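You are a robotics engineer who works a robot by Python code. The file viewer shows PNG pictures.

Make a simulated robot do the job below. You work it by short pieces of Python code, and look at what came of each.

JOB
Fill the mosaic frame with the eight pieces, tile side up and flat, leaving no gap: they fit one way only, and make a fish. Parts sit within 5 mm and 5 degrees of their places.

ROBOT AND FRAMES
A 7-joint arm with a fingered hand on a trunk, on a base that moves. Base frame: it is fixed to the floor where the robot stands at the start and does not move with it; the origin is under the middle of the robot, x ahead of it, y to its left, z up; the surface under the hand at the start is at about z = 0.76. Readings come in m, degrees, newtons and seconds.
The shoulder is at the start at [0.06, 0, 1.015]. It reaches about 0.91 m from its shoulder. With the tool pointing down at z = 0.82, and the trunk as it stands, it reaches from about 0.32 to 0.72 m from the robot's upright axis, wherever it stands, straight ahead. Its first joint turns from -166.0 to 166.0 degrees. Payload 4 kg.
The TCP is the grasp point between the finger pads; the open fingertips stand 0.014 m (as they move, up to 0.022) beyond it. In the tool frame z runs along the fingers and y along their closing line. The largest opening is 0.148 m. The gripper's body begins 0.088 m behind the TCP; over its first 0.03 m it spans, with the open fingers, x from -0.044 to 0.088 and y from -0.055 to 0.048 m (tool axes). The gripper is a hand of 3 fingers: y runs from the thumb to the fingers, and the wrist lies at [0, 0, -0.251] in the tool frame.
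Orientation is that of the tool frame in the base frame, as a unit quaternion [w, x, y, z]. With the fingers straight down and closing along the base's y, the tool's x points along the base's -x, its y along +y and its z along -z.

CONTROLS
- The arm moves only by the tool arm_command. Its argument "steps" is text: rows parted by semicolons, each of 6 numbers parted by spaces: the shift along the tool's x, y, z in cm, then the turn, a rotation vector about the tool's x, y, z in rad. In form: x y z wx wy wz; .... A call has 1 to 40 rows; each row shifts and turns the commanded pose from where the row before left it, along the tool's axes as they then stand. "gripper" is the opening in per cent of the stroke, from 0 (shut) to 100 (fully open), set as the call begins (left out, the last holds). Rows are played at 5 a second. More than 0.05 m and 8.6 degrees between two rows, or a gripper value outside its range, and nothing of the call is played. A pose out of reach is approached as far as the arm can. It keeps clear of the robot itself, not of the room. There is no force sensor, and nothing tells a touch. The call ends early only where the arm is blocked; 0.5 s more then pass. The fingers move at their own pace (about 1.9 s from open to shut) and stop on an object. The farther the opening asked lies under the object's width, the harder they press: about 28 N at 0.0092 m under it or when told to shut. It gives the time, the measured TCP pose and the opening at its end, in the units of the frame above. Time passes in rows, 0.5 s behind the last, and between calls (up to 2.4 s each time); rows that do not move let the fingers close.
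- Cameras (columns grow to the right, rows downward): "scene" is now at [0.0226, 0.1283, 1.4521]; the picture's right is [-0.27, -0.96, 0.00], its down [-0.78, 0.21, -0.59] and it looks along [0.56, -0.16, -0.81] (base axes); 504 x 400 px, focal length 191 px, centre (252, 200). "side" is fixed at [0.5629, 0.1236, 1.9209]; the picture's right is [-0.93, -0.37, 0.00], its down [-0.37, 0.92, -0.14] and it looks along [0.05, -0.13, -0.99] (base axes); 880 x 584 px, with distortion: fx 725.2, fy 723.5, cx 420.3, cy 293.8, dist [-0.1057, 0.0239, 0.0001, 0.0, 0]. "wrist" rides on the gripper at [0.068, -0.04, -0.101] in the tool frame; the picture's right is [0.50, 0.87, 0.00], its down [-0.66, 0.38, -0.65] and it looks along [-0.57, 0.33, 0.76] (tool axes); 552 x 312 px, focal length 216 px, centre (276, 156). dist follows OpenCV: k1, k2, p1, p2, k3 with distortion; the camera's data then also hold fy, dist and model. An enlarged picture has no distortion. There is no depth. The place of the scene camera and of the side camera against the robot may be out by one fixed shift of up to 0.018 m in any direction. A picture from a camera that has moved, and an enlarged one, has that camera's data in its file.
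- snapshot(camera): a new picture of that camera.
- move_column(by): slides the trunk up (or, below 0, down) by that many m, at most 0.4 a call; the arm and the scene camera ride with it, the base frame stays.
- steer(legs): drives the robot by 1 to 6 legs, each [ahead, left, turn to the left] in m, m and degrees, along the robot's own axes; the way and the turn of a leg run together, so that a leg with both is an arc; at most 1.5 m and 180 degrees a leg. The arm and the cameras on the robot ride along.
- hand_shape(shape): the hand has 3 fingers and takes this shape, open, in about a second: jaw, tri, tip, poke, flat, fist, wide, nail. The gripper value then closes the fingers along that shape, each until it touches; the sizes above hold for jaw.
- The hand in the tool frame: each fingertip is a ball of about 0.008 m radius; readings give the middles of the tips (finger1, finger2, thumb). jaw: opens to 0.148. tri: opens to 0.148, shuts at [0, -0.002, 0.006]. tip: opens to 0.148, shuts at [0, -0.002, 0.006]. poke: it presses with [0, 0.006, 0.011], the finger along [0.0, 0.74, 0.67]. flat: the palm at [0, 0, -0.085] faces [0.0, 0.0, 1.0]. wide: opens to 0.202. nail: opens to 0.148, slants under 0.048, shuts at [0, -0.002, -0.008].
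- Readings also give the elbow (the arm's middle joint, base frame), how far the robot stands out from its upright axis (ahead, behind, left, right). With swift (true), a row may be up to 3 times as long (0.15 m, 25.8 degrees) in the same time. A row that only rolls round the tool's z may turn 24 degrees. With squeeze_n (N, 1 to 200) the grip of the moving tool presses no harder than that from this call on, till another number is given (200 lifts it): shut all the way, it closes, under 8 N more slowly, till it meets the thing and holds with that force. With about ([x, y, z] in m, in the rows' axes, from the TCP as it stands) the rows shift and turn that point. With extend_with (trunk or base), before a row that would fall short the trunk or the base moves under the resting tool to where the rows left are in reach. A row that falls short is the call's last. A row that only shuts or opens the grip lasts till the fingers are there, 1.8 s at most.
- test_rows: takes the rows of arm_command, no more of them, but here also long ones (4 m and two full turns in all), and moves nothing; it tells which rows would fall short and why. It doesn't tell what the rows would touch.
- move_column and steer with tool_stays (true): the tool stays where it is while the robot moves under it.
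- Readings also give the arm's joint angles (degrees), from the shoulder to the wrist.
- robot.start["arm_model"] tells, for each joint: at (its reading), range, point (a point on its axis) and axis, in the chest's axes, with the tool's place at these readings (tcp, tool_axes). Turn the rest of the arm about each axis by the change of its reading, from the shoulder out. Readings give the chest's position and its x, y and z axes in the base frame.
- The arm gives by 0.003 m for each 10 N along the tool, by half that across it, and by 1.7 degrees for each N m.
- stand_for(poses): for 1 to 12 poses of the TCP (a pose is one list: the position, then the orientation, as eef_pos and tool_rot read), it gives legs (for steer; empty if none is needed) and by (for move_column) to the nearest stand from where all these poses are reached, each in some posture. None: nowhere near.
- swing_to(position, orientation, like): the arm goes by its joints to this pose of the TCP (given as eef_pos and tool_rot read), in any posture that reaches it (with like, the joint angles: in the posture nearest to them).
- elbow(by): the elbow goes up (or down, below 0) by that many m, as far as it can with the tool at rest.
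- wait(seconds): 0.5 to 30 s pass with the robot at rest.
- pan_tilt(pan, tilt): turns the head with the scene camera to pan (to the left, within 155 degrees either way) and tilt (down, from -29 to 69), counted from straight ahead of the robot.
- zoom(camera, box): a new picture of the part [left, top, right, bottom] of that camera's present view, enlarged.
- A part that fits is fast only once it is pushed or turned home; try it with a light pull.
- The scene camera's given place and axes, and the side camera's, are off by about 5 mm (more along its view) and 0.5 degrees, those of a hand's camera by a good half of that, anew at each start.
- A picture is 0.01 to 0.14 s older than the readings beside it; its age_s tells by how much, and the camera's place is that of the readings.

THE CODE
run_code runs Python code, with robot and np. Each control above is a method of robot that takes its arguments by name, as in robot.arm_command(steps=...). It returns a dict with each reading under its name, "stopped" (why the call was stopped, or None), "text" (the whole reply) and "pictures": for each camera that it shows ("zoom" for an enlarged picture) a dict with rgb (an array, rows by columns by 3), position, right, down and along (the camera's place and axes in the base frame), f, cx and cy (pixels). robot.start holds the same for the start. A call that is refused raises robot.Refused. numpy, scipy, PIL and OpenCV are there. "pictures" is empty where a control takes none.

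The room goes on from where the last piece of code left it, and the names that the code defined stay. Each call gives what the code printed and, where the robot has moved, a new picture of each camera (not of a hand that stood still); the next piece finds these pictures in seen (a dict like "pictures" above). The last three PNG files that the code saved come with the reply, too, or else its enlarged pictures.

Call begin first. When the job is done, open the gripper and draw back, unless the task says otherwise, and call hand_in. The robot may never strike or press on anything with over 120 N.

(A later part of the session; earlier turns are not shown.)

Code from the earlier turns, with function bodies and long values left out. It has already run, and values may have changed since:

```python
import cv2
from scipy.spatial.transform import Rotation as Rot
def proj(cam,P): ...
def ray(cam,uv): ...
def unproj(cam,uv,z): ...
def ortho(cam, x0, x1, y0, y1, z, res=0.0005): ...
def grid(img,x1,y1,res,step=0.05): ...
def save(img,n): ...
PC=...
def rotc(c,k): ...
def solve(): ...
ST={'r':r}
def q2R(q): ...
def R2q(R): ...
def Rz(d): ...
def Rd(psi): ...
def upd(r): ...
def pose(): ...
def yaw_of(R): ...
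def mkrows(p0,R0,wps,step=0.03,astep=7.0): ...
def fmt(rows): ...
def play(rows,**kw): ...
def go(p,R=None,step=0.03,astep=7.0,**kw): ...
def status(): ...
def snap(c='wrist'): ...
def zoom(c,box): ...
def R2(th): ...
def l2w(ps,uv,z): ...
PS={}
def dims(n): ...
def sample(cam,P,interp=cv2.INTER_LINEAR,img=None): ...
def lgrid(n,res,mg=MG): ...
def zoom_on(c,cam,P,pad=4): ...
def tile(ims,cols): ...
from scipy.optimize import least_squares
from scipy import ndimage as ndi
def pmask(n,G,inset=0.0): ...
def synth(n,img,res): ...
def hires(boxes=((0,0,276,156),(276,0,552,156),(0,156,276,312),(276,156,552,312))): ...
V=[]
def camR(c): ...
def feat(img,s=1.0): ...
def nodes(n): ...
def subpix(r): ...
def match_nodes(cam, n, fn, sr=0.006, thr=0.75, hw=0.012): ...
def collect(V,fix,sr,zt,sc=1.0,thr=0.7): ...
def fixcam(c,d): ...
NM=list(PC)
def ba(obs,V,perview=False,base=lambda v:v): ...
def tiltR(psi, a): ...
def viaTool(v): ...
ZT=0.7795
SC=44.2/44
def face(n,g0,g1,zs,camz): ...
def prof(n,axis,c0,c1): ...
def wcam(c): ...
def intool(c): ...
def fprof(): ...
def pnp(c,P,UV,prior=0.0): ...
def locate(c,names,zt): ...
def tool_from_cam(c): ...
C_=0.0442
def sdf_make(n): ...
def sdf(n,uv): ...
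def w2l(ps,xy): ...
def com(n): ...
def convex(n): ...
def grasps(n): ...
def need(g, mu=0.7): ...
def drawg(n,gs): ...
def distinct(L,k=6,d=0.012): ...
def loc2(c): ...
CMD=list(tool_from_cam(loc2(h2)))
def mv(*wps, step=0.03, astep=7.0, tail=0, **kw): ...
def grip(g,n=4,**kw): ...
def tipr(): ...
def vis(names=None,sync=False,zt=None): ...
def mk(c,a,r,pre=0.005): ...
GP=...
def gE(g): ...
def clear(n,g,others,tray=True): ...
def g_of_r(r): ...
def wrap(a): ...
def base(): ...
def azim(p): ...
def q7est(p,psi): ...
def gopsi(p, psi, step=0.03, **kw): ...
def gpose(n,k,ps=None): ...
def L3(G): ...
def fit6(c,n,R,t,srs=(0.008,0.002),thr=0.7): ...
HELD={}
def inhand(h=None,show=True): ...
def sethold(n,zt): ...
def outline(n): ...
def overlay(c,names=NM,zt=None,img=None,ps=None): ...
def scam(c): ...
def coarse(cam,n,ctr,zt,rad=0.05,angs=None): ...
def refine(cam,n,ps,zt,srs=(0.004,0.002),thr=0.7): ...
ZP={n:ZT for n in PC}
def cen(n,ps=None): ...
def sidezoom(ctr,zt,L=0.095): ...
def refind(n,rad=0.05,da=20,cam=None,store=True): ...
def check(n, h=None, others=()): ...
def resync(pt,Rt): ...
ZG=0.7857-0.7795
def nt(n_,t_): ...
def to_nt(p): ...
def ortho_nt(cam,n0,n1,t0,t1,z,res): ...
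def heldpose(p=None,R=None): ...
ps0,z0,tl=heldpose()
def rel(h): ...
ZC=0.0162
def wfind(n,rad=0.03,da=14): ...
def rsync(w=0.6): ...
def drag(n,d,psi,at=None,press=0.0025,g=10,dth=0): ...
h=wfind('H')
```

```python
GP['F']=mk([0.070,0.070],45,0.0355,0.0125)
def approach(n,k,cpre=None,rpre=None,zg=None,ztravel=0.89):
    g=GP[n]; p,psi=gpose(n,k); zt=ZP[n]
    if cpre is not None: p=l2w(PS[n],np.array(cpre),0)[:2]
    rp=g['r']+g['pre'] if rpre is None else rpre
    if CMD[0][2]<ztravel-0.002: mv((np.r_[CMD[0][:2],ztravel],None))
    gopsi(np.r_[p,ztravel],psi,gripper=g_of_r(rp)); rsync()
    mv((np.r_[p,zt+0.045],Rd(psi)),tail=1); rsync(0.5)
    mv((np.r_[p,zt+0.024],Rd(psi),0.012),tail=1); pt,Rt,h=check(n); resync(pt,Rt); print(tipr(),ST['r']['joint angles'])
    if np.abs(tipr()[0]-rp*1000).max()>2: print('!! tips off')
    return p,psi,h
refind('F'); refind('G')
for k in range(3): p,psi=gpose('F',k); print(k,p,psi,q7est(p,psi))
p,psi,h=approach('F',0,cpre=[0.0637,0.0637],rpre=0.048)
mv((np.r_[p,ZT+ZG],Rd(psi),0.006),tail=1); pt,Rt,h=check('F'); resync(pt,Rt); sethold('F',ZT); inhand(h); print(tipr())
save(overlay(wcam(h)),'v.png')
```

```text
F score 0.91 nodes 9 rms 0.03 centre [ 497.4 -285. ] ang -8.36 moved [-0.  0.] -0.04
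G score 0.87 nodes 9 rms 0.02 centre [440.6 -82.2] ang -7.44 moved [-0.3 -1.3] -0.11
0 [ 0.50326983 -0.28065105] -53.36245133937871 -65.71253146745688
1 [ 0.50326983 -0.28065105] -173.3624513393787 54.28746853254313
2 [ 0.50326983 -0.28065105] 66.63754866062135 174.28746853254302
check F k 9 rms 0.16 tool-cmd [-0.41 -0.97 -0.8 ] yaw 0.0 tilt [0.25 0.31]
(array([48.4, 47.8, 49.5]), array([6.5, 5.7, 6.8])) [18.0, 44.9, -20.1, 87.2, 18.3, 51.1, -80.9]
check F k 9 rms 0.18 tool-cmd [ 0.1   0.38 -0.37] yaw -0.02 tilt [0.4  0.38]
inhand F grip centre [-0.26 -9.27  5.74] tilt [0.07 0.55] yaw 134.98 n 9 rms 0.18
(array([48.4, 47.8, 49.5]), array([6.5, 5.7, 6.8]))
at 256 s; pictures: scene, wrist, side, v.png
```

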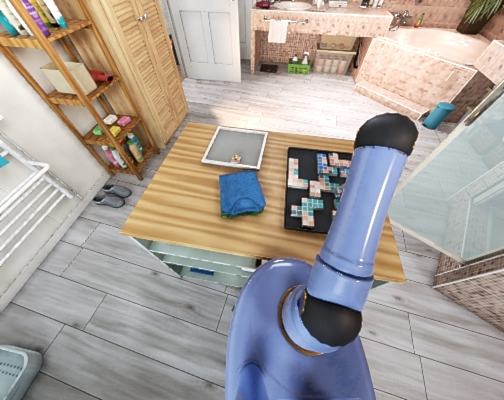

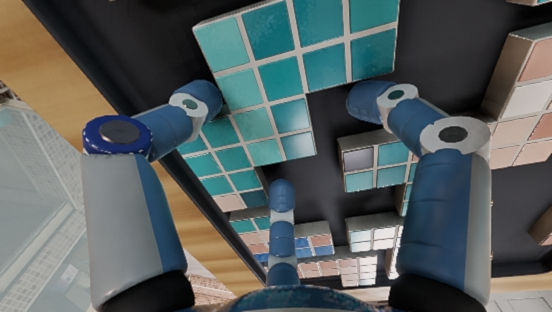

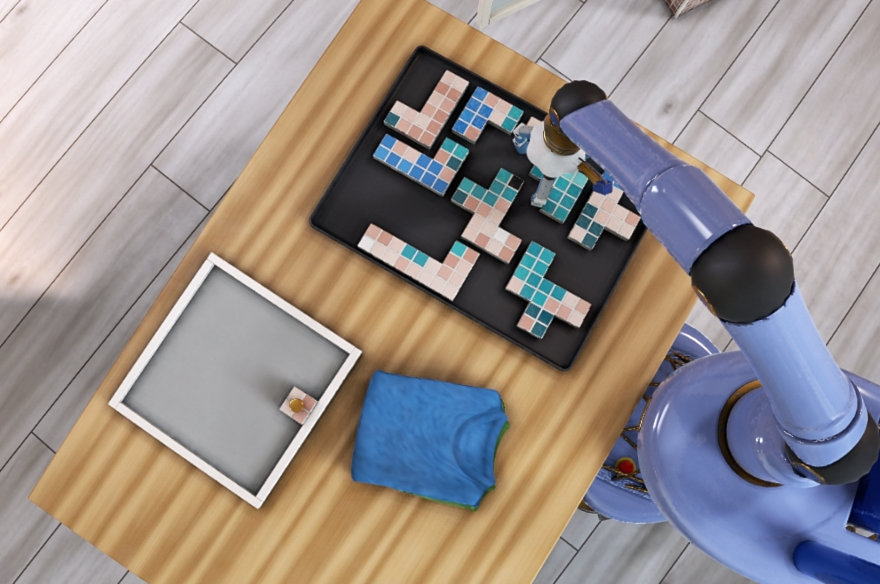

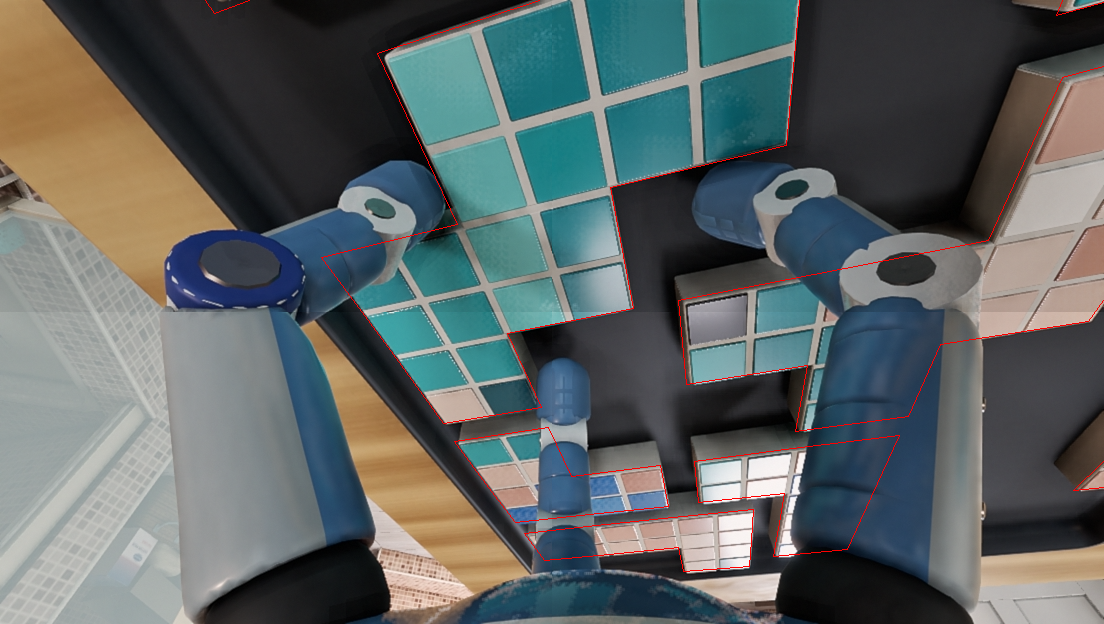

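```python
def closeF(zt):
    for t,r_ in [(0.0657,0.0438),(0.0676,0.0398),(0.0696,0.0355)]:
        mv((np.r_[l2w(PS['F'],np.array([t,t]),0)[:2],zt],None),gripper=g_of_r(r_),tail=2); print(tipr()); inhand()
closeF(ZT+ZG)
r=grip(g_of_r(0.030),5); print(r['opening'],tipr()); inhand()
mv((CMD[0]+[0,0,0.025],None,0.005),tail=1); print(tipr()); inhand()
for i in range(2):
    upd(robot.wait(seconds=5)); h=inhand(); print(tipr())
save(h['rgb'],'v.png')
```

```text
(array([42.5, 42.6, 43.9]), array([6.7, 5.9, 6.1]))
inhand F grip centre [ 0.3  -5.58  6.4 ] tilt [0.02 0.68] yaw 135.03 n 9 rms 0.34
(array([39.5, 39.7, 40.3]), array([6.4, 6.6, 5.7]))
inhand F grip centre [-0.11 -0.96  6.07] tilt [-0.06  0.36] yaw 134.79 n 8 rms 0.17
(array([36.5, 36.2, 35.8]), array([6.3, 6.2, 5.6]))
inhand F grip centre [0.2  0.5  5.95] tilt [-0.04  0.34] yaw 134.65 n 8 rms 0.22
0.0506 (array([32.2, 30.9, 31.8]), array([4.9, 4.5, 4.9]))
inhand F grip centre [0.12 1.04 4.78] tilt [0.01 0.25] yaw 134.59 n 8 rms 0.25
(array([32.2, 30.9, 31.8]), array([4.9, 4.5, 4.9]))
inhand F grip centre [0.16 0.91 4.86] tilt [0.07 0.29] yaw 134.45 n 8 rms 0.23
inhand F grip centre [0.04 0.   4.79] tilt [ 0.08 -0.61] yaw 134.73 n 8 rms 0.14
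(array([31.9, 30.8, 33. ]), array([4.7, 5.1, 5.9]))
inhand F grip centre [ 0.22 -0.35  4.69] tilt [-0.02 -0.13] yaw 134.28 n 8 rms 0.15
(array([31.3, 30.8, 32.7]), array([5.2, 5.1, 4.7]))
at 272 s; pictures: scene, wrist, side, v.png
```

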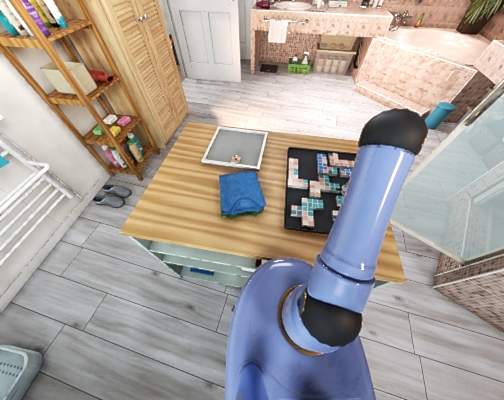

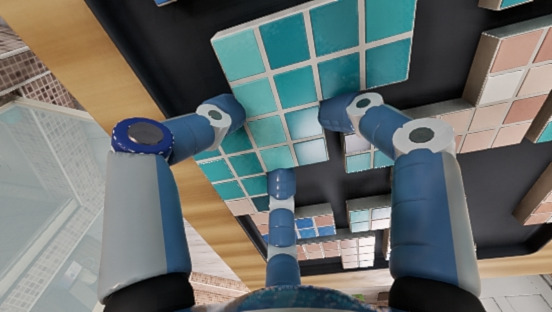

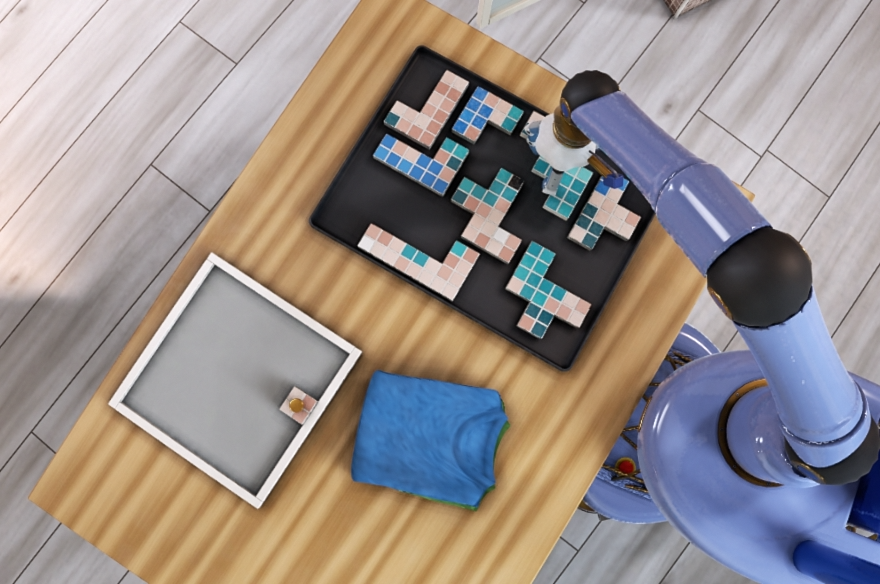

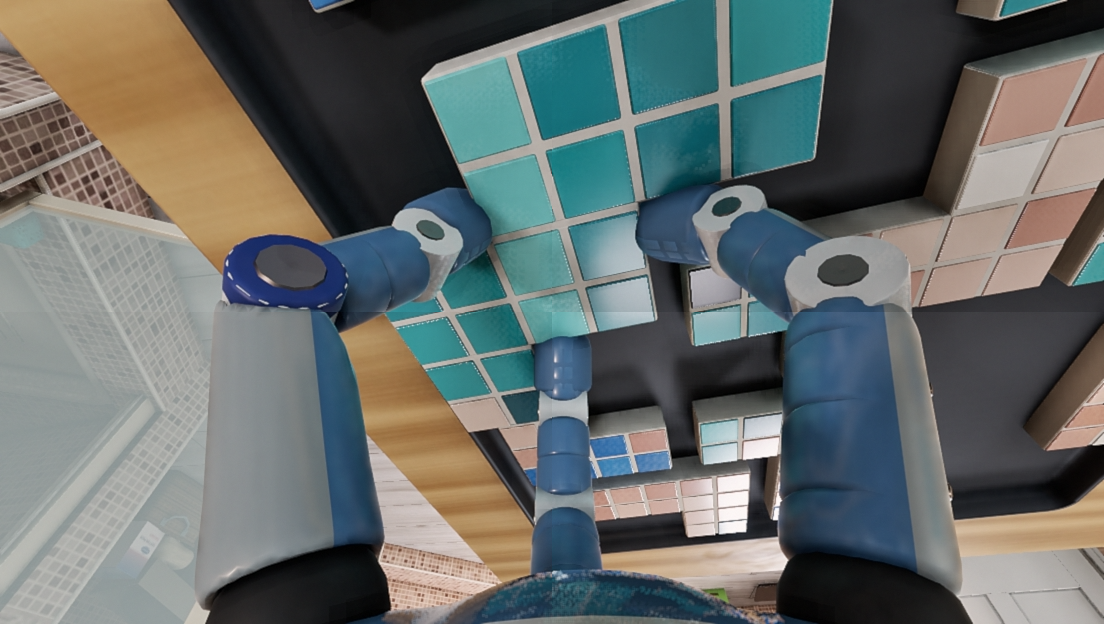

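```python
mv((np.r_[CMD[0][:2],0.88],None,0.015)); p=nt(0.655,0.165)
gopsi(np.r_[p,0.88],-10,step=0.02); rsync(); mv((np.r_[p,0.81],Rd(-10),0.015),tail=1); rsync(0.5); status()
h=inhand(); save(h['rgb'],'v.png')
mv((np.r_[p,0.785],Rd(-10),0.008),tail=1); rsync(0.4)
for g,sq in [(g_of_r(0.030),20),(0,200),(0,12)]:
    print('--',g,sq); grip(g,3,squeeze_n=sq)
    for i in range(5):
        upd(robot.wait(seconds=2)); inhand()
    print(tipr(),ST['r']['opening'])
```

```text
p [0.6723 0.0542 0.8098] yaw -9.76 tilt [-0.13 -0.22] open 0.051 q [-10.0, 58.7, -10.8, 56.2, 9.9, 65.9, -79.9] base [-0.0004, -0.0006, 0.0] t 278.9
inhand F grip centre [-0.   -0.28  5.09] tilt [-0.26 -0.44] yaw 134.37 n 8 rms 0.19
-- 30.52972972972973 20
inhand F grip centre [-0.18 -0.36  5.15] tilt [-0.31 -0.39] yaw 134.68 n 8 rms 0.19
inhand F grip centre [-0.17 -0.35  5.14] tilt [-0.3  -0.39] yaw 134.69 n 8 rms 0.19
inhand F grip centre [-0.17 -0.36  5.14] tilt [-0.31 -0.38] yaw 134.69 n 8 rms 0.19
inhand F grip centre [-0.09 -0.41  5.09] tilt [-0.35 -0.44] yaw 134.56 n 8 rms 0.19
inhand F grip centre [-0.09 -0.41  5.08] tilt [-0.36 -0.45] yaw 134.56 n 8 rms 0.19
(array([31.3, 30.4, 32.7]), array([5.2, 5.7, 4.7])) 0.051
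-- 0 200
inhand F grip centre [ 0.07 -0.16  4.76] tilt [-0.17 -0.26] yaw 134.18 n 8 rms 0.18
inhand F grip centre [-0.27 -0.21  4.72] tilt [-0.19 -0.31] yaw 134.87 n 8 rms 0.19
inhand F grip centre [-0.25 -0.23  4.75] tilt [-0.17 -0.31] yaw 134.83 n 8 rms 0.19
inhand F grip centre [-0.09 -0.32  4.72] tilt [-0.25 -0.39] yaw 134.51 n 8 rms 0.17
inhand F grip centre [-0.09 -0.33  4.71] tilt [-0.27 -0.39] yaw 134.50 n 8 rms 0.17
(array([30.7, 31.1, 32.7]), array([4.9, 5. , 4.7])) 0.0507
-- 0 12
inhand F grip centre [-0.4  -1.17  5.23] tilt [-0.5  -0.68] yaw 134.97 n 8 rms 0.23
inhand F grip centre [-0.29 -1.15  5.11] tilt [-0.11 -0.64] yaw 134.76 n 7 rms 0.14
inhand F grip centre [-0.29 -1.14  5.11] tilt [-0.1  -0.66] yaw 134.77 n 7 rms 0.13
inhand F grip centre [-0.29 -1.14  5.11] tilt [-0.1  -0.65] yaw 134.77 n 7 rms 0.14
inhand F grip centre [-0.29 -1.14  5.12] tilt [-0.09 -0.66] yaw 134.78 n 7 rms 0.13
(array([31.8, 31.5, 35.1]), array([4.8, 4.9, 6.3])) 0.0518
at 313 s; pictures: scene, wrist, side, v.png
```

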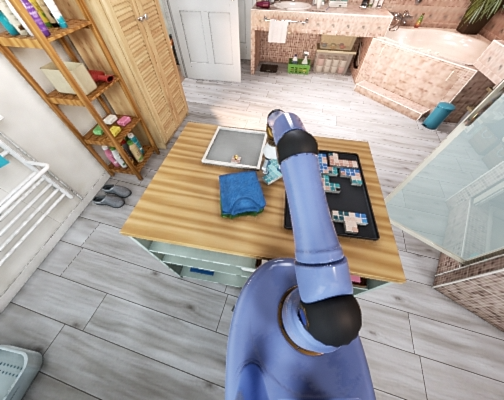

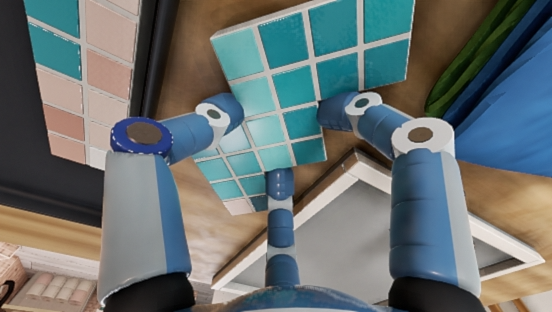

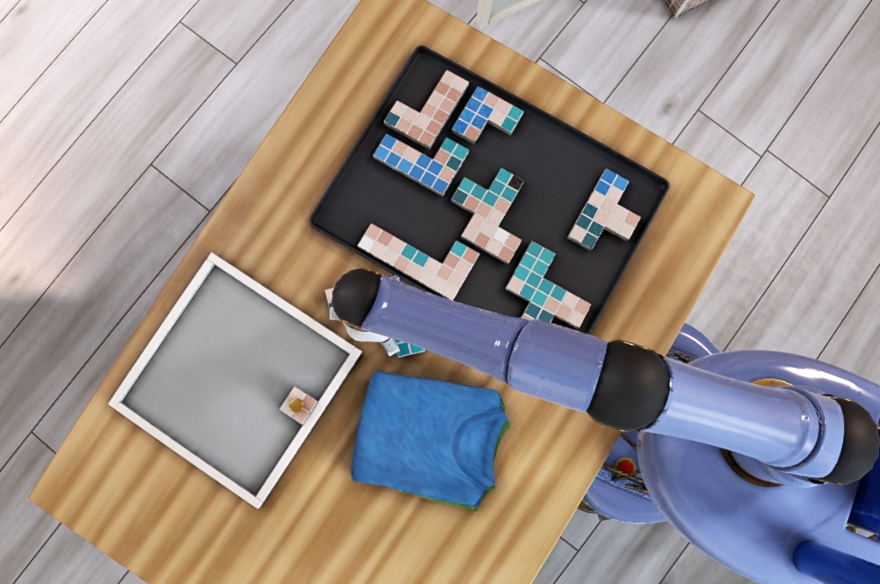

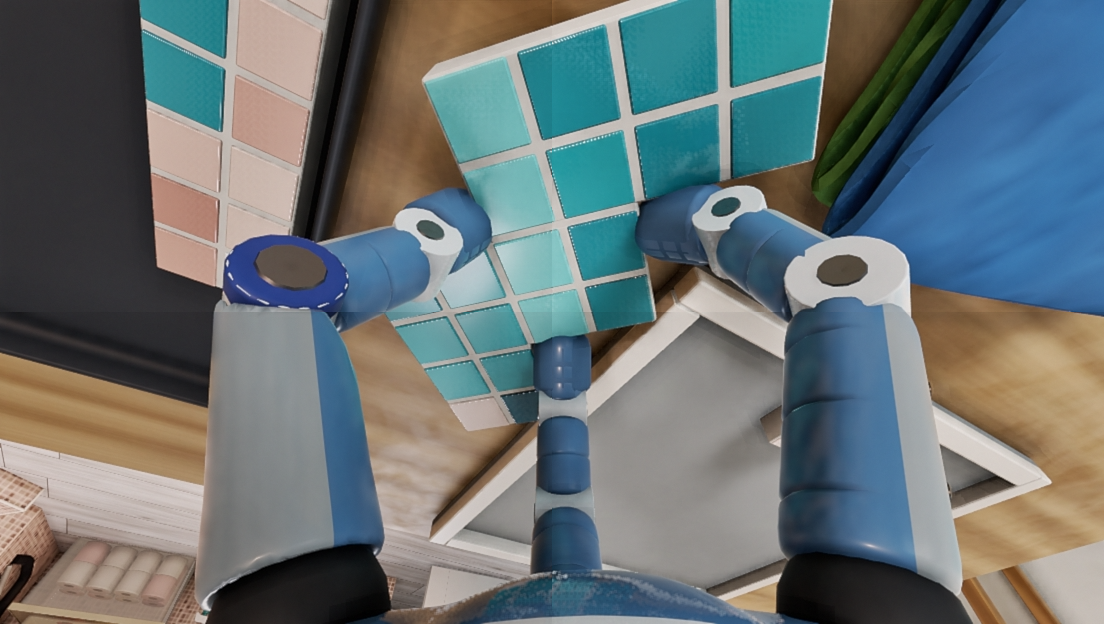

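```python
inhand(); ps0,z0,tl=heldpose(); print(z0)
def rel(h,dz=0.006):
    n=HELD['n']; f=fit6(intool(h),n,HELD['R'],HELD['t']+np.array([0,0,dz])); R,t,k,e=f; cc=R@L3(GP[n]['c']/SC)+t
    print('released: grip centre',(cc*1000).round(2),'tilt',np.degrees(R[:2,2]).round(2),'yaw %.2f'%np.degrees(np.arctan2(R[1,0],R[0,0])),k,round(e,2))
    HELD['R'],HELD['t']=R,t; return heldpose()
grip(g_of_r(0.037),4); print(tipr()); h=hires(); ps1,z1_,tl=rel(h); print(ps1,z1_)
mv((CMD[0]+[0,0,0.015],None,0.005),(np.r_[CMD[0][:2],0.89],None)); PS['F']=ps1; ZTAB=0.7735; ZP['F']=ZTAB
gopsi([0.42,-0.22,0.90],-40); rsync()
refind('F',0.02,6); h=wfind('H'); print(clear('H',GP['H'],NM))
save(overlay(h),'v.png')
```

```text
inhand F grip centre [-0.29 -1.14  5.11] tilt [-0.09 -0.66] yaw 134.78 n 7 rms 0.13
0.7796508643655008
(array([36.9, 37. , 38.1]), array([5.8, 5.7, 6. ]))
released: grip centre [-0.25 -0.86 10.96] tilt [-0.05 -0.38] yaw 134.88 8 0.22
[0.69067412 0.15035948 0.61387652] 0.7738393544736729
F score 0.84 nodes 9 rms 0.05 centre [672.7  45.8] ang 35.29 moved [0.1 0.2] 0.11
H score 0.59 nodes 6 rms 0.09 centre [ 395.7 -244.5] ang -8.08 moved [0.1 1.8] -0.09
[('rim', np.float64(35.2)), ('rim', np.float64(35.0)), ('E', 81.5)]
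at 319 s; pictures: scene, wrist, side, v.png
```

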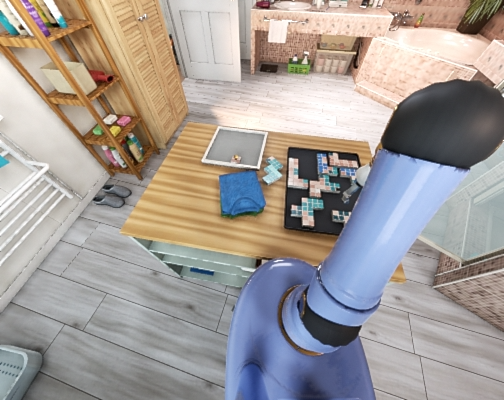

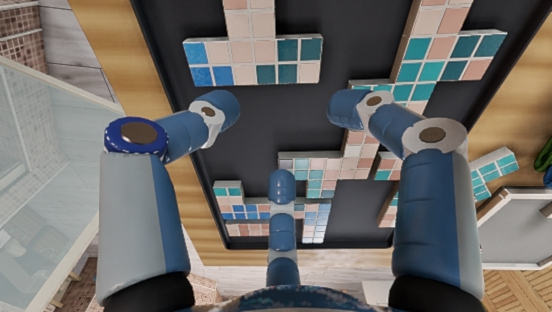

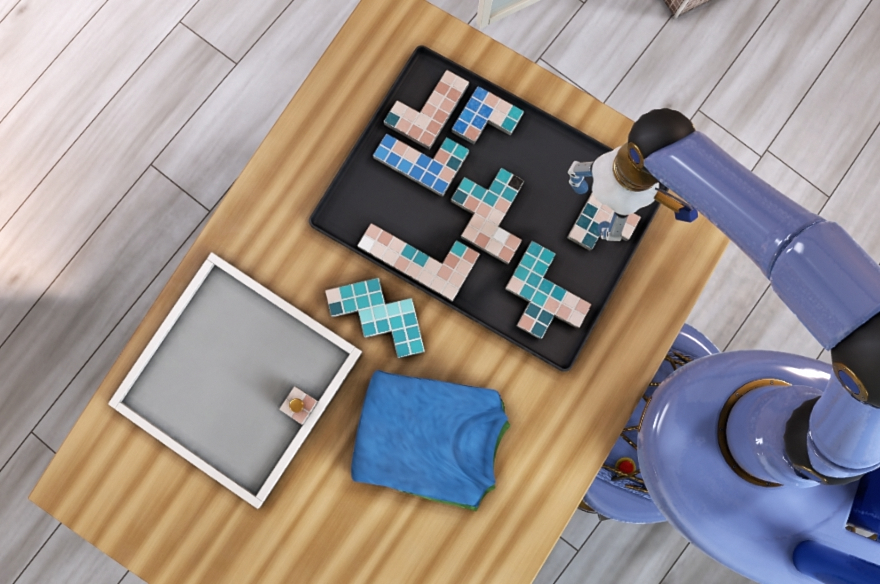

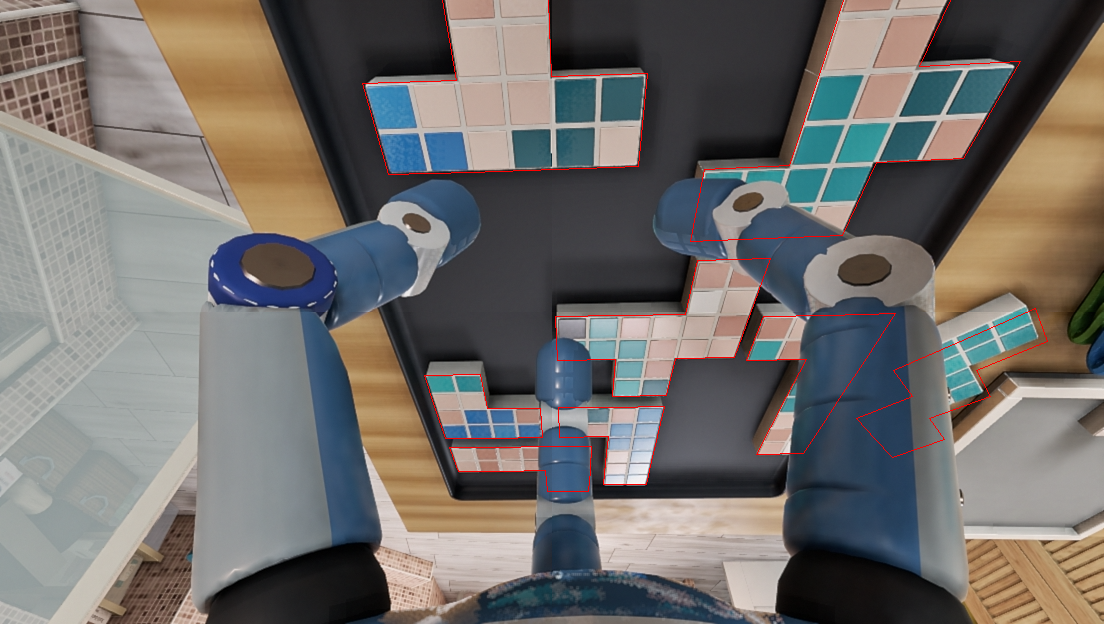

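```python
def overlay(c,names=NM,zt=None,img=None,ps=None):
    o=c['rgb'].copy() if img is None else img
    for n in names:
        for s in outline(n):
            uv,d=proj(c,l2w((ps or PS)[n],s,ZP[n] if zt is None else zt))
            if (d>0.02).all(): cv2.line(o,tuple(int(v) for v in uv[0]),tuple(int(v) for v in uv[1]),(255,0,0),1)
    return o
def finish_pick(n,p,psi,zg=ZG,sq=20,lift=0.025,rc=None):
    zt=ZP[n]; g=GP[n]
    mv((np.r_[p,zt+zg],Rd(psi),0.006),tail=1); pt,Rt,h=check(n); resync(pt,Rt); sethold(n,zt); inhand(h)
    if abs(pt[2]-(zt+zg))>0.0025: raise RuntimeError('not down')
    if n=='F': closeF(zt+zg)
    else: grip(g_of_r(g['r']-0.002),3,squeeze_n=sq)
    grip(g_of_r(g['r']-0.009 if rc is None else rc),5,squeeze_n=sq); print(tipr()); inhand()
    mv((CMD[0]+[0,0,lift],None,0.005),tail=1); upd(robot.wait(seconds=3)); print(tipr()); return inhand()
def drive(n_,t_,hd):
    b0=base(); d=R2(-np.radians(b0[2]))@(nt(n_,t_)-b0[:2]); dth=wrap(hd-b0[2])
    if abs(dth)>3 and np.linalg.norm(d)>0.03: print('note: arc leg')
    r=upd(robot.steer(legs=[[float(d[0]),float(d[1]),float(dth)]])); b1=base(); Rb=Rz(b1[2]-b0[2])
    CMD[0]=Rb@(CMD[0]-np.r_[b0[:2],0])+np.r_[b1[:2],0]; CMD[1]=Rb@CMD[1]
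    print('base nt',to_nt(b1).round(3),b1[2],'tool-cmd',((pose()[0]-CMD[0])*1000).round(1),r['stands out']); rsync(0.5)
    if r.get('stopped'): raise RuntimeError(r['text'])
    return r
p,psi,h=approach('H',0); h=finish_pick('H',p,psi); save(h['rgb'],'v.png')
```

```text
check H k 4 rms 0.13 tool-cmd [ 0.89 -0.75 -1.25] yaw -0.12 tilt [0.35 0.11]
(array([45.4, 44.6, 44.8]), array([6.1, 5.9, 5.9])) [18.6, 30.5, -21.1, 114.6, 17.5, 37.8, -102.8]
Traceback (most recent call last):
  File "code41", line 25, in <module>
    p,psi,h=approach('H',0); h=finish_pick('H',p,psi); save(h['rgb'],'v.png')
                               ~~~~~~~~~~~^^^^^^^^^^^
  File "code41", line 11, in finish_pick
    mv((np.r_[p,zt+zg],Rd(psi),0.006),tail=1); pt,Rt,h=check(n); resync(pt,Rt); sethold(n,zt); inhand(h)
                                                       ~~~~~^^^
  File "code29", line 7, in check
    if f is None or f[2]<4: save(overlay(wcam(h),[n],ZP[n]),'v.png'); raise RuntimeError('piece not where expected %s'%(f,))
                                                                      ^^^^^^^^^^^^^^^^^^^^^^^^^^^^^^^^^^^^^^^^^^^^^^^^^^^^^^
RuntimeError: piece not where expected (array([[-8.68277745e-01,  4.96032292e-01,  6.76186410e-03],
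       [ 4.96038598e-01,  8.68300077e-01, -8.28516363e-04],
       [-6.28229799e-03,  2.63476327e-03, -9.99976795e-01]]), array([0.00581681, 0.07361658, 0.00616099]), 3, np.float64(0.0003105247997577338))
at 323 s; pictures: scene, wrist, side, v.png
```

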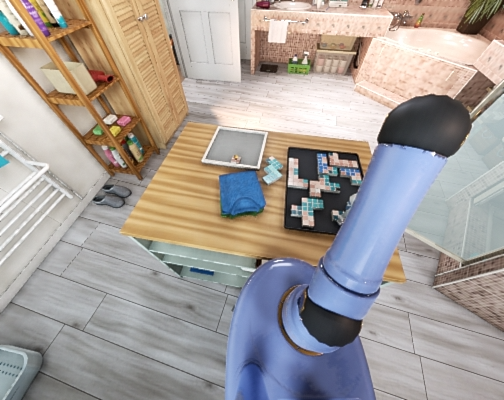

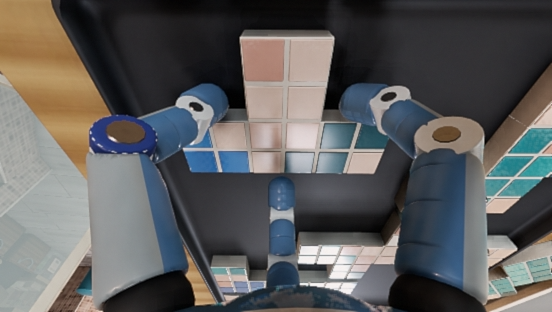

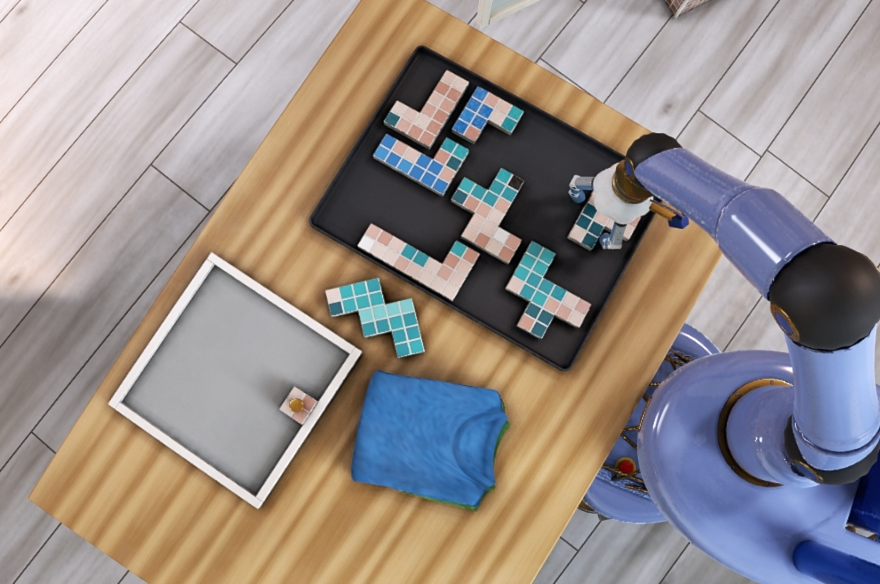

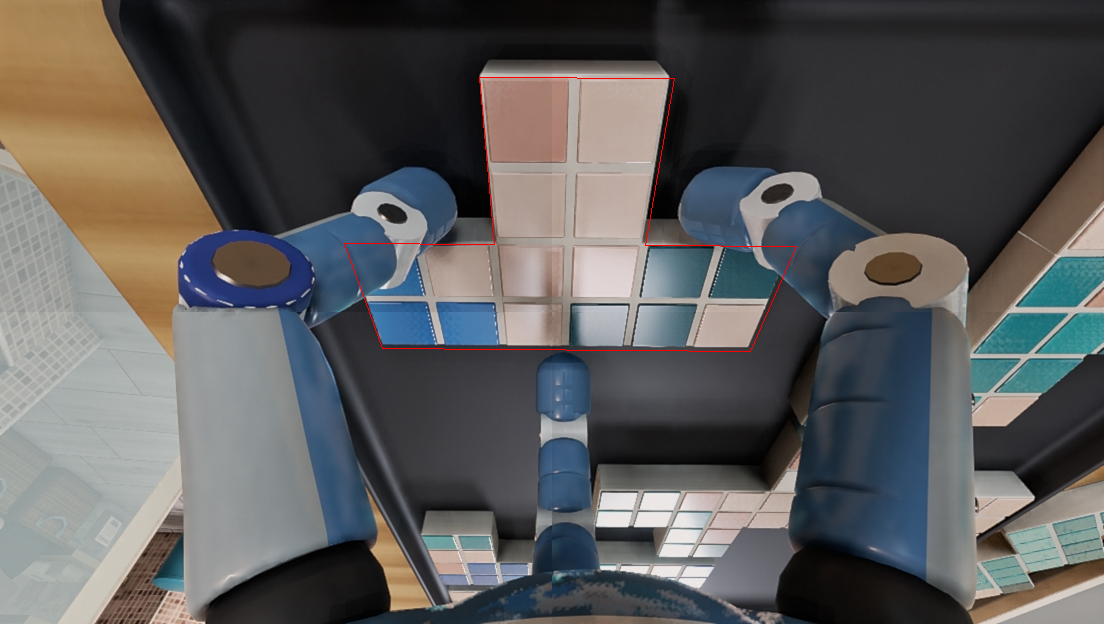

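```python
def segs(n):
    T={(2*a+i,2*b+j) for a,b in PC[n] for i in(0,1) for j in(0,1)}; p=C_/2; out=[]
    for i,j in T:
        for s in(0.32,0.68):
            if (i,j+1) in T: out.append([(j+1)*p,(i+s)*p,1,0])
            if (i+1,j) in T: out.append([(j+s)*p,(i+1)*p,0,1])
    return np.array(out)
SEG={n:segs(n) for n in PC}
def lines(cam,S,fn,sr,hl=0.0035,minsc=2.5,maxpx=0.0013):
    # S: rows (u,v,nu,nv); fn: local metres -> 3D. Gives ends of each grout line found and a pixel on it
    M,N=S[:,:2],S[:,2:]; Tn=N[:,::-1]; ds=0.0001; xs=np.arange(-(sr+0.003),sr+0.003+1e-9,ds); ts=np.linspace(-hl,hl,11)
    P=fn(M[:,None,None]+xs[None,None,:,None]*N[:,None,None]+ts[None,:,None,None]*Tn[:,None,None])
    img=cam.get('f32'); 
    if img is None: img=cam['f32']=cam['rgb'].astype(np.float32)
    I=sample(cam,P.reshape(-1,len(xs),3),cv2.INTER_CUBIC,img).reshape(len(S),len(ts),len(xs),3).mean(1); I=np.log(np.maximum(I,0)+30)
    Lm=I.mean(-1,keepdims=True); F=np.concatenate([Lm,(I-Lm)*1.8],-1)
    D=ndi.gaussian_filter1d(F,2.2,axis=1,order=1); G=np.linalg.norm(D,axis=-1); h=12
    A,B=fn(M-hl*Tn),fn(M+hl*Tn); a,da=proj(cam,A); b,db=proj(cam,B); c,_=proj(cam,fn(M+0.001*N)); H,W=cam['rgb'].shape[:2]
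    t=(b-a)/np.linalg.norm(b-a,axis=1)[:,None]; ppm=np.abs((c-a)[:,0]*t[:,1]-(c-a)[:,1]*t[:,0])
    Gs=ndi.gaussian_filter1d(G,1.5,axis=1); sc=np.sqrt(Gs[:,:-2*h]*Gs[:,2*h:])-0.7*Gs[:,h:-h]; xc=xs[h:-h]; out=[]
    for k in range(len(S)):
        if da[k]<0.02 or db[k]<0.02 or 0.001/ppm[k]>maxpx or min(a[k].min(),b[k].min())<4 or max(a[k,0],b[k,0])>W-4 or max(a[k,1],b[k,1])>H-4: continue
        s=np.where(np.abs(xc)<=sr,sc[k],-1); i=np.argmax(s); nz=np.percentile(G[k],25)+0.0006
        if s[i]<minsc*nz or abs(xc[i])>sr-1.5*ds: continue
        if (D[k,i]@D[k,i+2*h])>0.5*G[k,i]*G[k,i+2*h]: continue
        x=xc[i]+ds*0.5*(s[i-1]-s[i+1])/(s[i-1]-2*s[i]+s[i+1])
        out.append((M[k]-hl*Tn[k],M[k]+hl*Tn[k],proj(cam,fn(M[k]+x*N[k]))[0],x,k))
    return out
def ldist(cam,A,B,UV):
    a,_=proj(cam,A); b,_=proj(cam,B); t=(b-a)/np.linalg.norm(b-a,axis=1)[:,None]; d=UV-a
    return d[:,0]*t[:,1]-d[:,1]*t[:,0]
def X3(G): G=np.asarray(G); return np.stack([-G[...,1],-G[...,0],0*G[...,0]],-1)
def fit6(c,n,R,t,srs=(0.006,0.003,0.0012,0.001),thr=None,tiltw=3):
    for it,sr in enumerate(srs):
        m=lines(c,SEG[n],lambda G:X3(G)@R.T+t,sr)
        if len(m)<8: return None
        A,B,UV=[np.array([x[k] for x in m]) for k in range(3)]; A,B=X3(A),X3(B); X0=A.mean(0); t0=R@X0+t
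        def f(d):
            Rn=Rot.from_rotvec(d[3:]).as_matrix()@R
            return np.r_[ldist(c,(A-X0)@Rn.T+t0+d[:3],(B-X0)@Rn.T+t0+d[:3],UV),d[3:]*tiltw]
        d=np.zeros(6)
        for fs in ((3,1) if it==0 else (0.5,)): s=least_squares(f,d,loss='soft_l1' if fs==3 else 'cauchy',f_scale=fs,x_scale=[.001]*3+[.02]*3); d=s.x
        R=Rot.from_rotvec(d[3:]).as_matrix()@R; t=t0+d[:3]-R@X0
    e=np.abs(s.fun[:-3]); return R,t,int((e<1).sum()),np.median(e)*1.5
def check(n,h=None):
    h=hires() if h is None else h; c=intool(h)
    R=CMD[1].T@Rz(np.degrees(PS[n][2])); t=CMD[1].T@(np.r_[PS[n][:2],ZP[n]]-CMD[0])
    f=fit6(c,n,R,t)
    if f is None or f[2]<10: save(overlay(wcam(h),[n],ZP[n]),'v.png'); raise RuntimeError('piece not where expected %s'%(f,))
    R,t,k,e=f; Rt=Rz(np.degrees(PS[n][2]))@R.T; pt=np.r_[PS[n][:2],ZP[n]]-Rt@t
    print('check',n,'k',k,'rms %.2f'%e,'tool-cmd',((pt-CMD[0])*1000).round(2),'yaw',round(wrap(yaw_of(Rt)-yaw_of(CMD[1])),2),'tilt',np.degrees(Rt[:2,2]).round(2))
    return pt,Rt,h
for i in range(3): pt,Rt,h=check('H')
def drawl(c,m,o=None):
    o=c['rgb'].copy() if o is None else o
    for x in m: cv2.circle(o,(int(x[2][0]),int(x[2][1])),2,(255,0,0),-1)
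    return o
c=wcam(h); m=sum([lines(c,SEG[n],lambda G:l2w(PS[n],G,ZP[n]),0.003) for n in NM],[]); save(drawl(c,m),'v.png')
for k in (0,3,7):
    c=wcam(V[k]); 
    for n in 'ABE':
        f=fit6(c,n,Rz(np.degrees(PS[n][2])),np.r_[PS[n][:2],ZT])
        if f: print(k,n,((f[1]-np.r_[PS[n][:2],ZT])*1000).round(1),np.degrees(f[0][:2,2]).round(2),f[2:])
```

```text
check H k 33 rms 0.22 tool-cmd [ 0.18 -0.59 -0.1 ] yaw 0.23 tilt [0.3  0.12]
check H k 33 rms 0.21 tool-cmd [ 0.18 -0.59 -0.1 ] yaw 0.23 tilt [0.32 0.11]
check H k 33 rms 0.20 tool-cmd [ 0.18 -0.59 -0.1 ] yaw 0.23 tilt [0.3  0.11]
0 A [-1.2 -1.5 -0.3] [-0.05  0.39] (24, np.float64(0.06224604143845808))
0 B [-1.3 -0.5 -0. ] [0.02 0.13] (24, np.float64(0.08212426040457471))
0 E [-0.6 -0.6 -0.6] [-0.03  0.09] (41, np.float64(0.09646814522427416))
3 E [-0.  -0.6 -0.9] [0.37 0.13] (45, np.float64(0.1378349623829569))
7 B [-0.3 -0.1 -1. ] [ 0.34 -0.23] (28, np.float64(0.13928948555430848))
7 E [-0.1 -0.1 -0.5] [-0.15 -0.16] (50, np.float64(0.14375876158245063))
at 323 s; pictures: v.png
```

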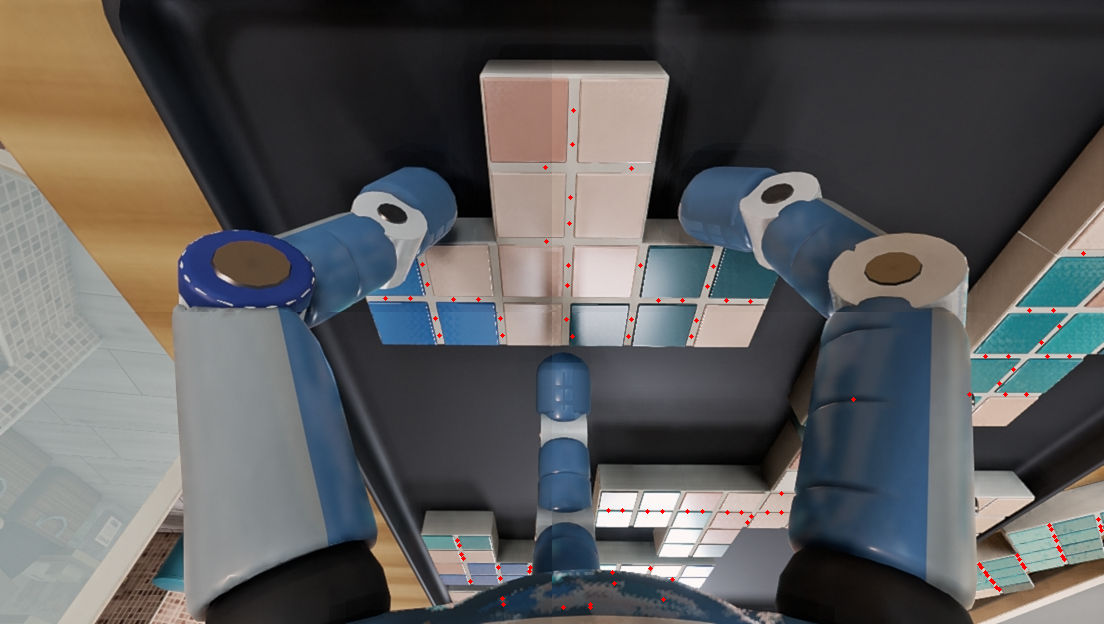

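```python
p,psi=gpose('H',0); resync(pt,Rt); h=finish_pick('H',p,psi); save(h['rgb'],'v.png')
mv((np.r_[CMD[0][:2],0.90],None,0.015)); gopsi([0.45,-0.05,0.90],-40,step=0.02); rsync(); inhand(); status()
```

```text
check H k 33 rms 0.15 tool-cmd [-0.54  0.43  0.82] yaw -0.15 tilt [0.1  0.17]
inhand H grip centre [-0.69 -0.03  7.02] tilt [0.02 0.2 ] yaw 149.85 n 33 rms 0.15
(array([31.5, 36.7, 31.7]), array([5.5, 6. , 5.1]))
inhand H grip centre [-1.21  0.74  6.29] tilt [0.12 0.09] yaw 149.01 n 25 rms 0.17
(array([32. , 38.3, 31.7]), array([4.7, 5.7, 5.2]))
inhand H grip centre [-1.78  1.21  6.27] tilt [ 0.31 -0.05] yaw 150.41 n 26 rms 0.20
inhand H grip centre [-1.89  1.79  6.18] tilt [-0.39  0.19] yaw 151.15 n 23 rms 0.14
p [ 0.4496 -0.0487  0.8994] yaw -39.99 tilt [-0.08 -0.22] open 0.0522 q [-10.1, 15.6, -19.7, 115.2, 6.6, 50.2, -63.1] base [-0.0004, -0.0006, 0.0] t 335.1
at 335 s; pictures: scene, wrist, side, v.png
```

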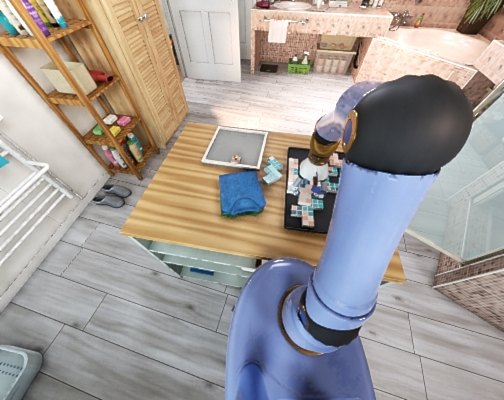

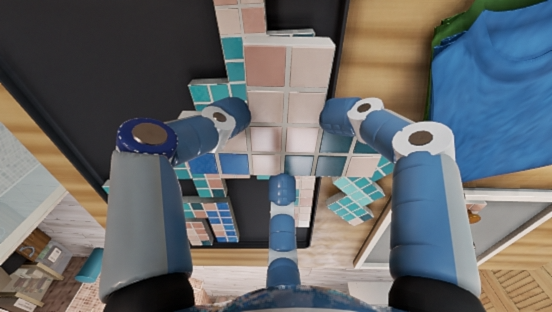

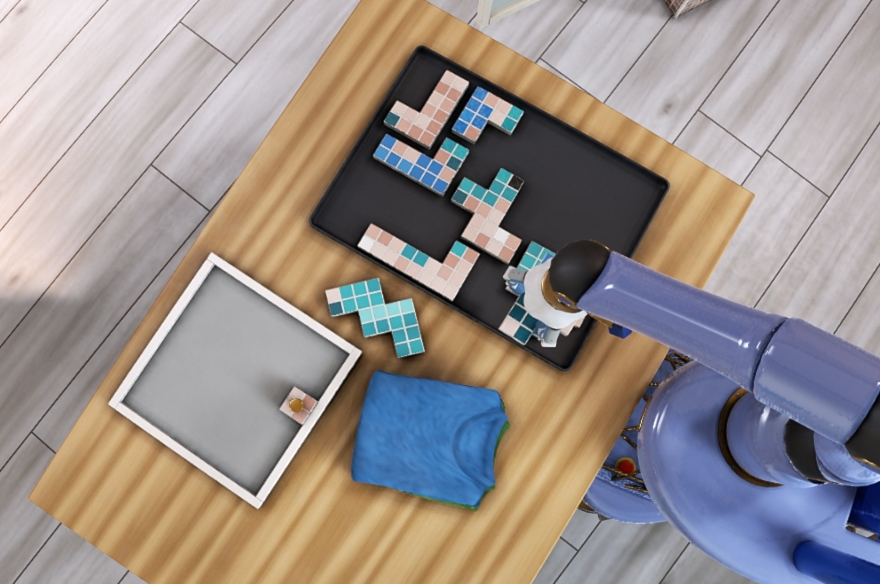

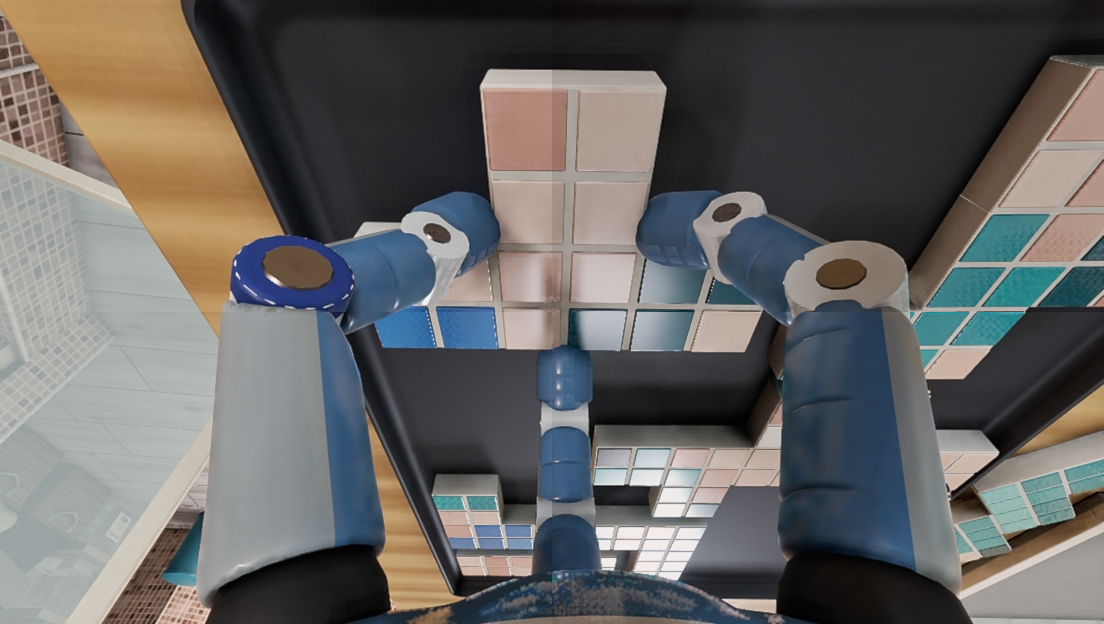

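```python
drive(-0.06,0,0); drive(-0.06,0,-10); inhand(); drive(-0.06,0.52,-10); drive(-0.03,0.52,-10); inhand(); status()
def setdown(p,psi,zt,hover=0.003,ropen=None):
    n=HELD['n']
    gopsi(np.r_[p,max(CMD[0][2],0.87)],psi,step=0.02); rsync(); mv((np.r_[p,zt+0.04],Rd(psi),0.015),tail=1); rsync(0.5); inhand()
    cc=HELD['R']@L3(GP[n]['c']/SC)+HELD['t']
    mv((np.r_[p,zt+cc[2]+hover],Rd(psi),0.007),tail=1); rsync(0.35); inhand()
    grip(g_of_r(ropen or GP[n]['r']+0.003),4); ps,z,tl=rel(hires(),hover); print('rests at',z)
    mv((CMD[0]+[0,0,0.015],None,0.005),(np.r_[CMD[0][:2],0.89],None)); PS[n]=ps; ZP[n]=zt
setdown(nt(0.635,0.61),-40,ZTAB); status()
save(overlay(wcam(hires())),'v.png')
```

```text
base nt [-0.058  0.002] -0.1 tool-cmd [-1.3  0.3 -0.2] [0.525, 0.325, 0.329, 0.272]
base nt [-0.064  0.002] -10.0 tool-cmd [ 2.5 -1.9  0.4] [0.524, 0.334, 0.329, 0.273]
inhand H grip centre [-1.72  2.19  6.25] tilt [ 0.5  -0.15] yaw 150.68 n 25 rms 0.20
base nt [-0.054  0.516] -10.4 tool-cmd [-4.   3.2  0.3] [0.524, 0.334, 0.33, 0.327]
base nt [-0.031  0.523] -9.5 tool-cmd [-2.9 -4.5 -0.8] [0.524, 0.32, 0.329, 0.326]
inhand H grip centre [-1.77  2.31  6.41] tilt [0.58 0.02] yaw 150.60 n 24 rms 0.13
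p [0.4882 0.3947 0.8991] yaw -49.80 tilt [-0.05 -0.1 ] open 0.0517 q [-10.1, 15.7, -19.6, 115.3, 6.7, 50.1, -63.2] base [0.0565, 0.5206, -9.5] t 341.9
inhand H grip centre [-1.87  2.34  6.39] tilt [0.73 0.08] yaw 150.60 n 29 rms 0.22
inhand H grip centre [-2.01  2.12  6.28] tilt [ 0.58 -0.15] yaw 150.94 n 28 rms 0.22
released: grip centre [-2.46  2.17  8.41] tilt [-0.16  0.32] yaw 150.79 31 0.16
rests at 0.7746650149954805
p [0.7289 0.4951 0.8899] yaw -39.99 tilt [ 0.36 -0.01] open 0.0701 q [-13.4, 53.9, -11.3, 50.9, 9.5, 75.7, -55.5] base [0.0564, 0.5206, -9.5] t 351.5
at 352 s; pictures: scene, wrist, side, v.png
```

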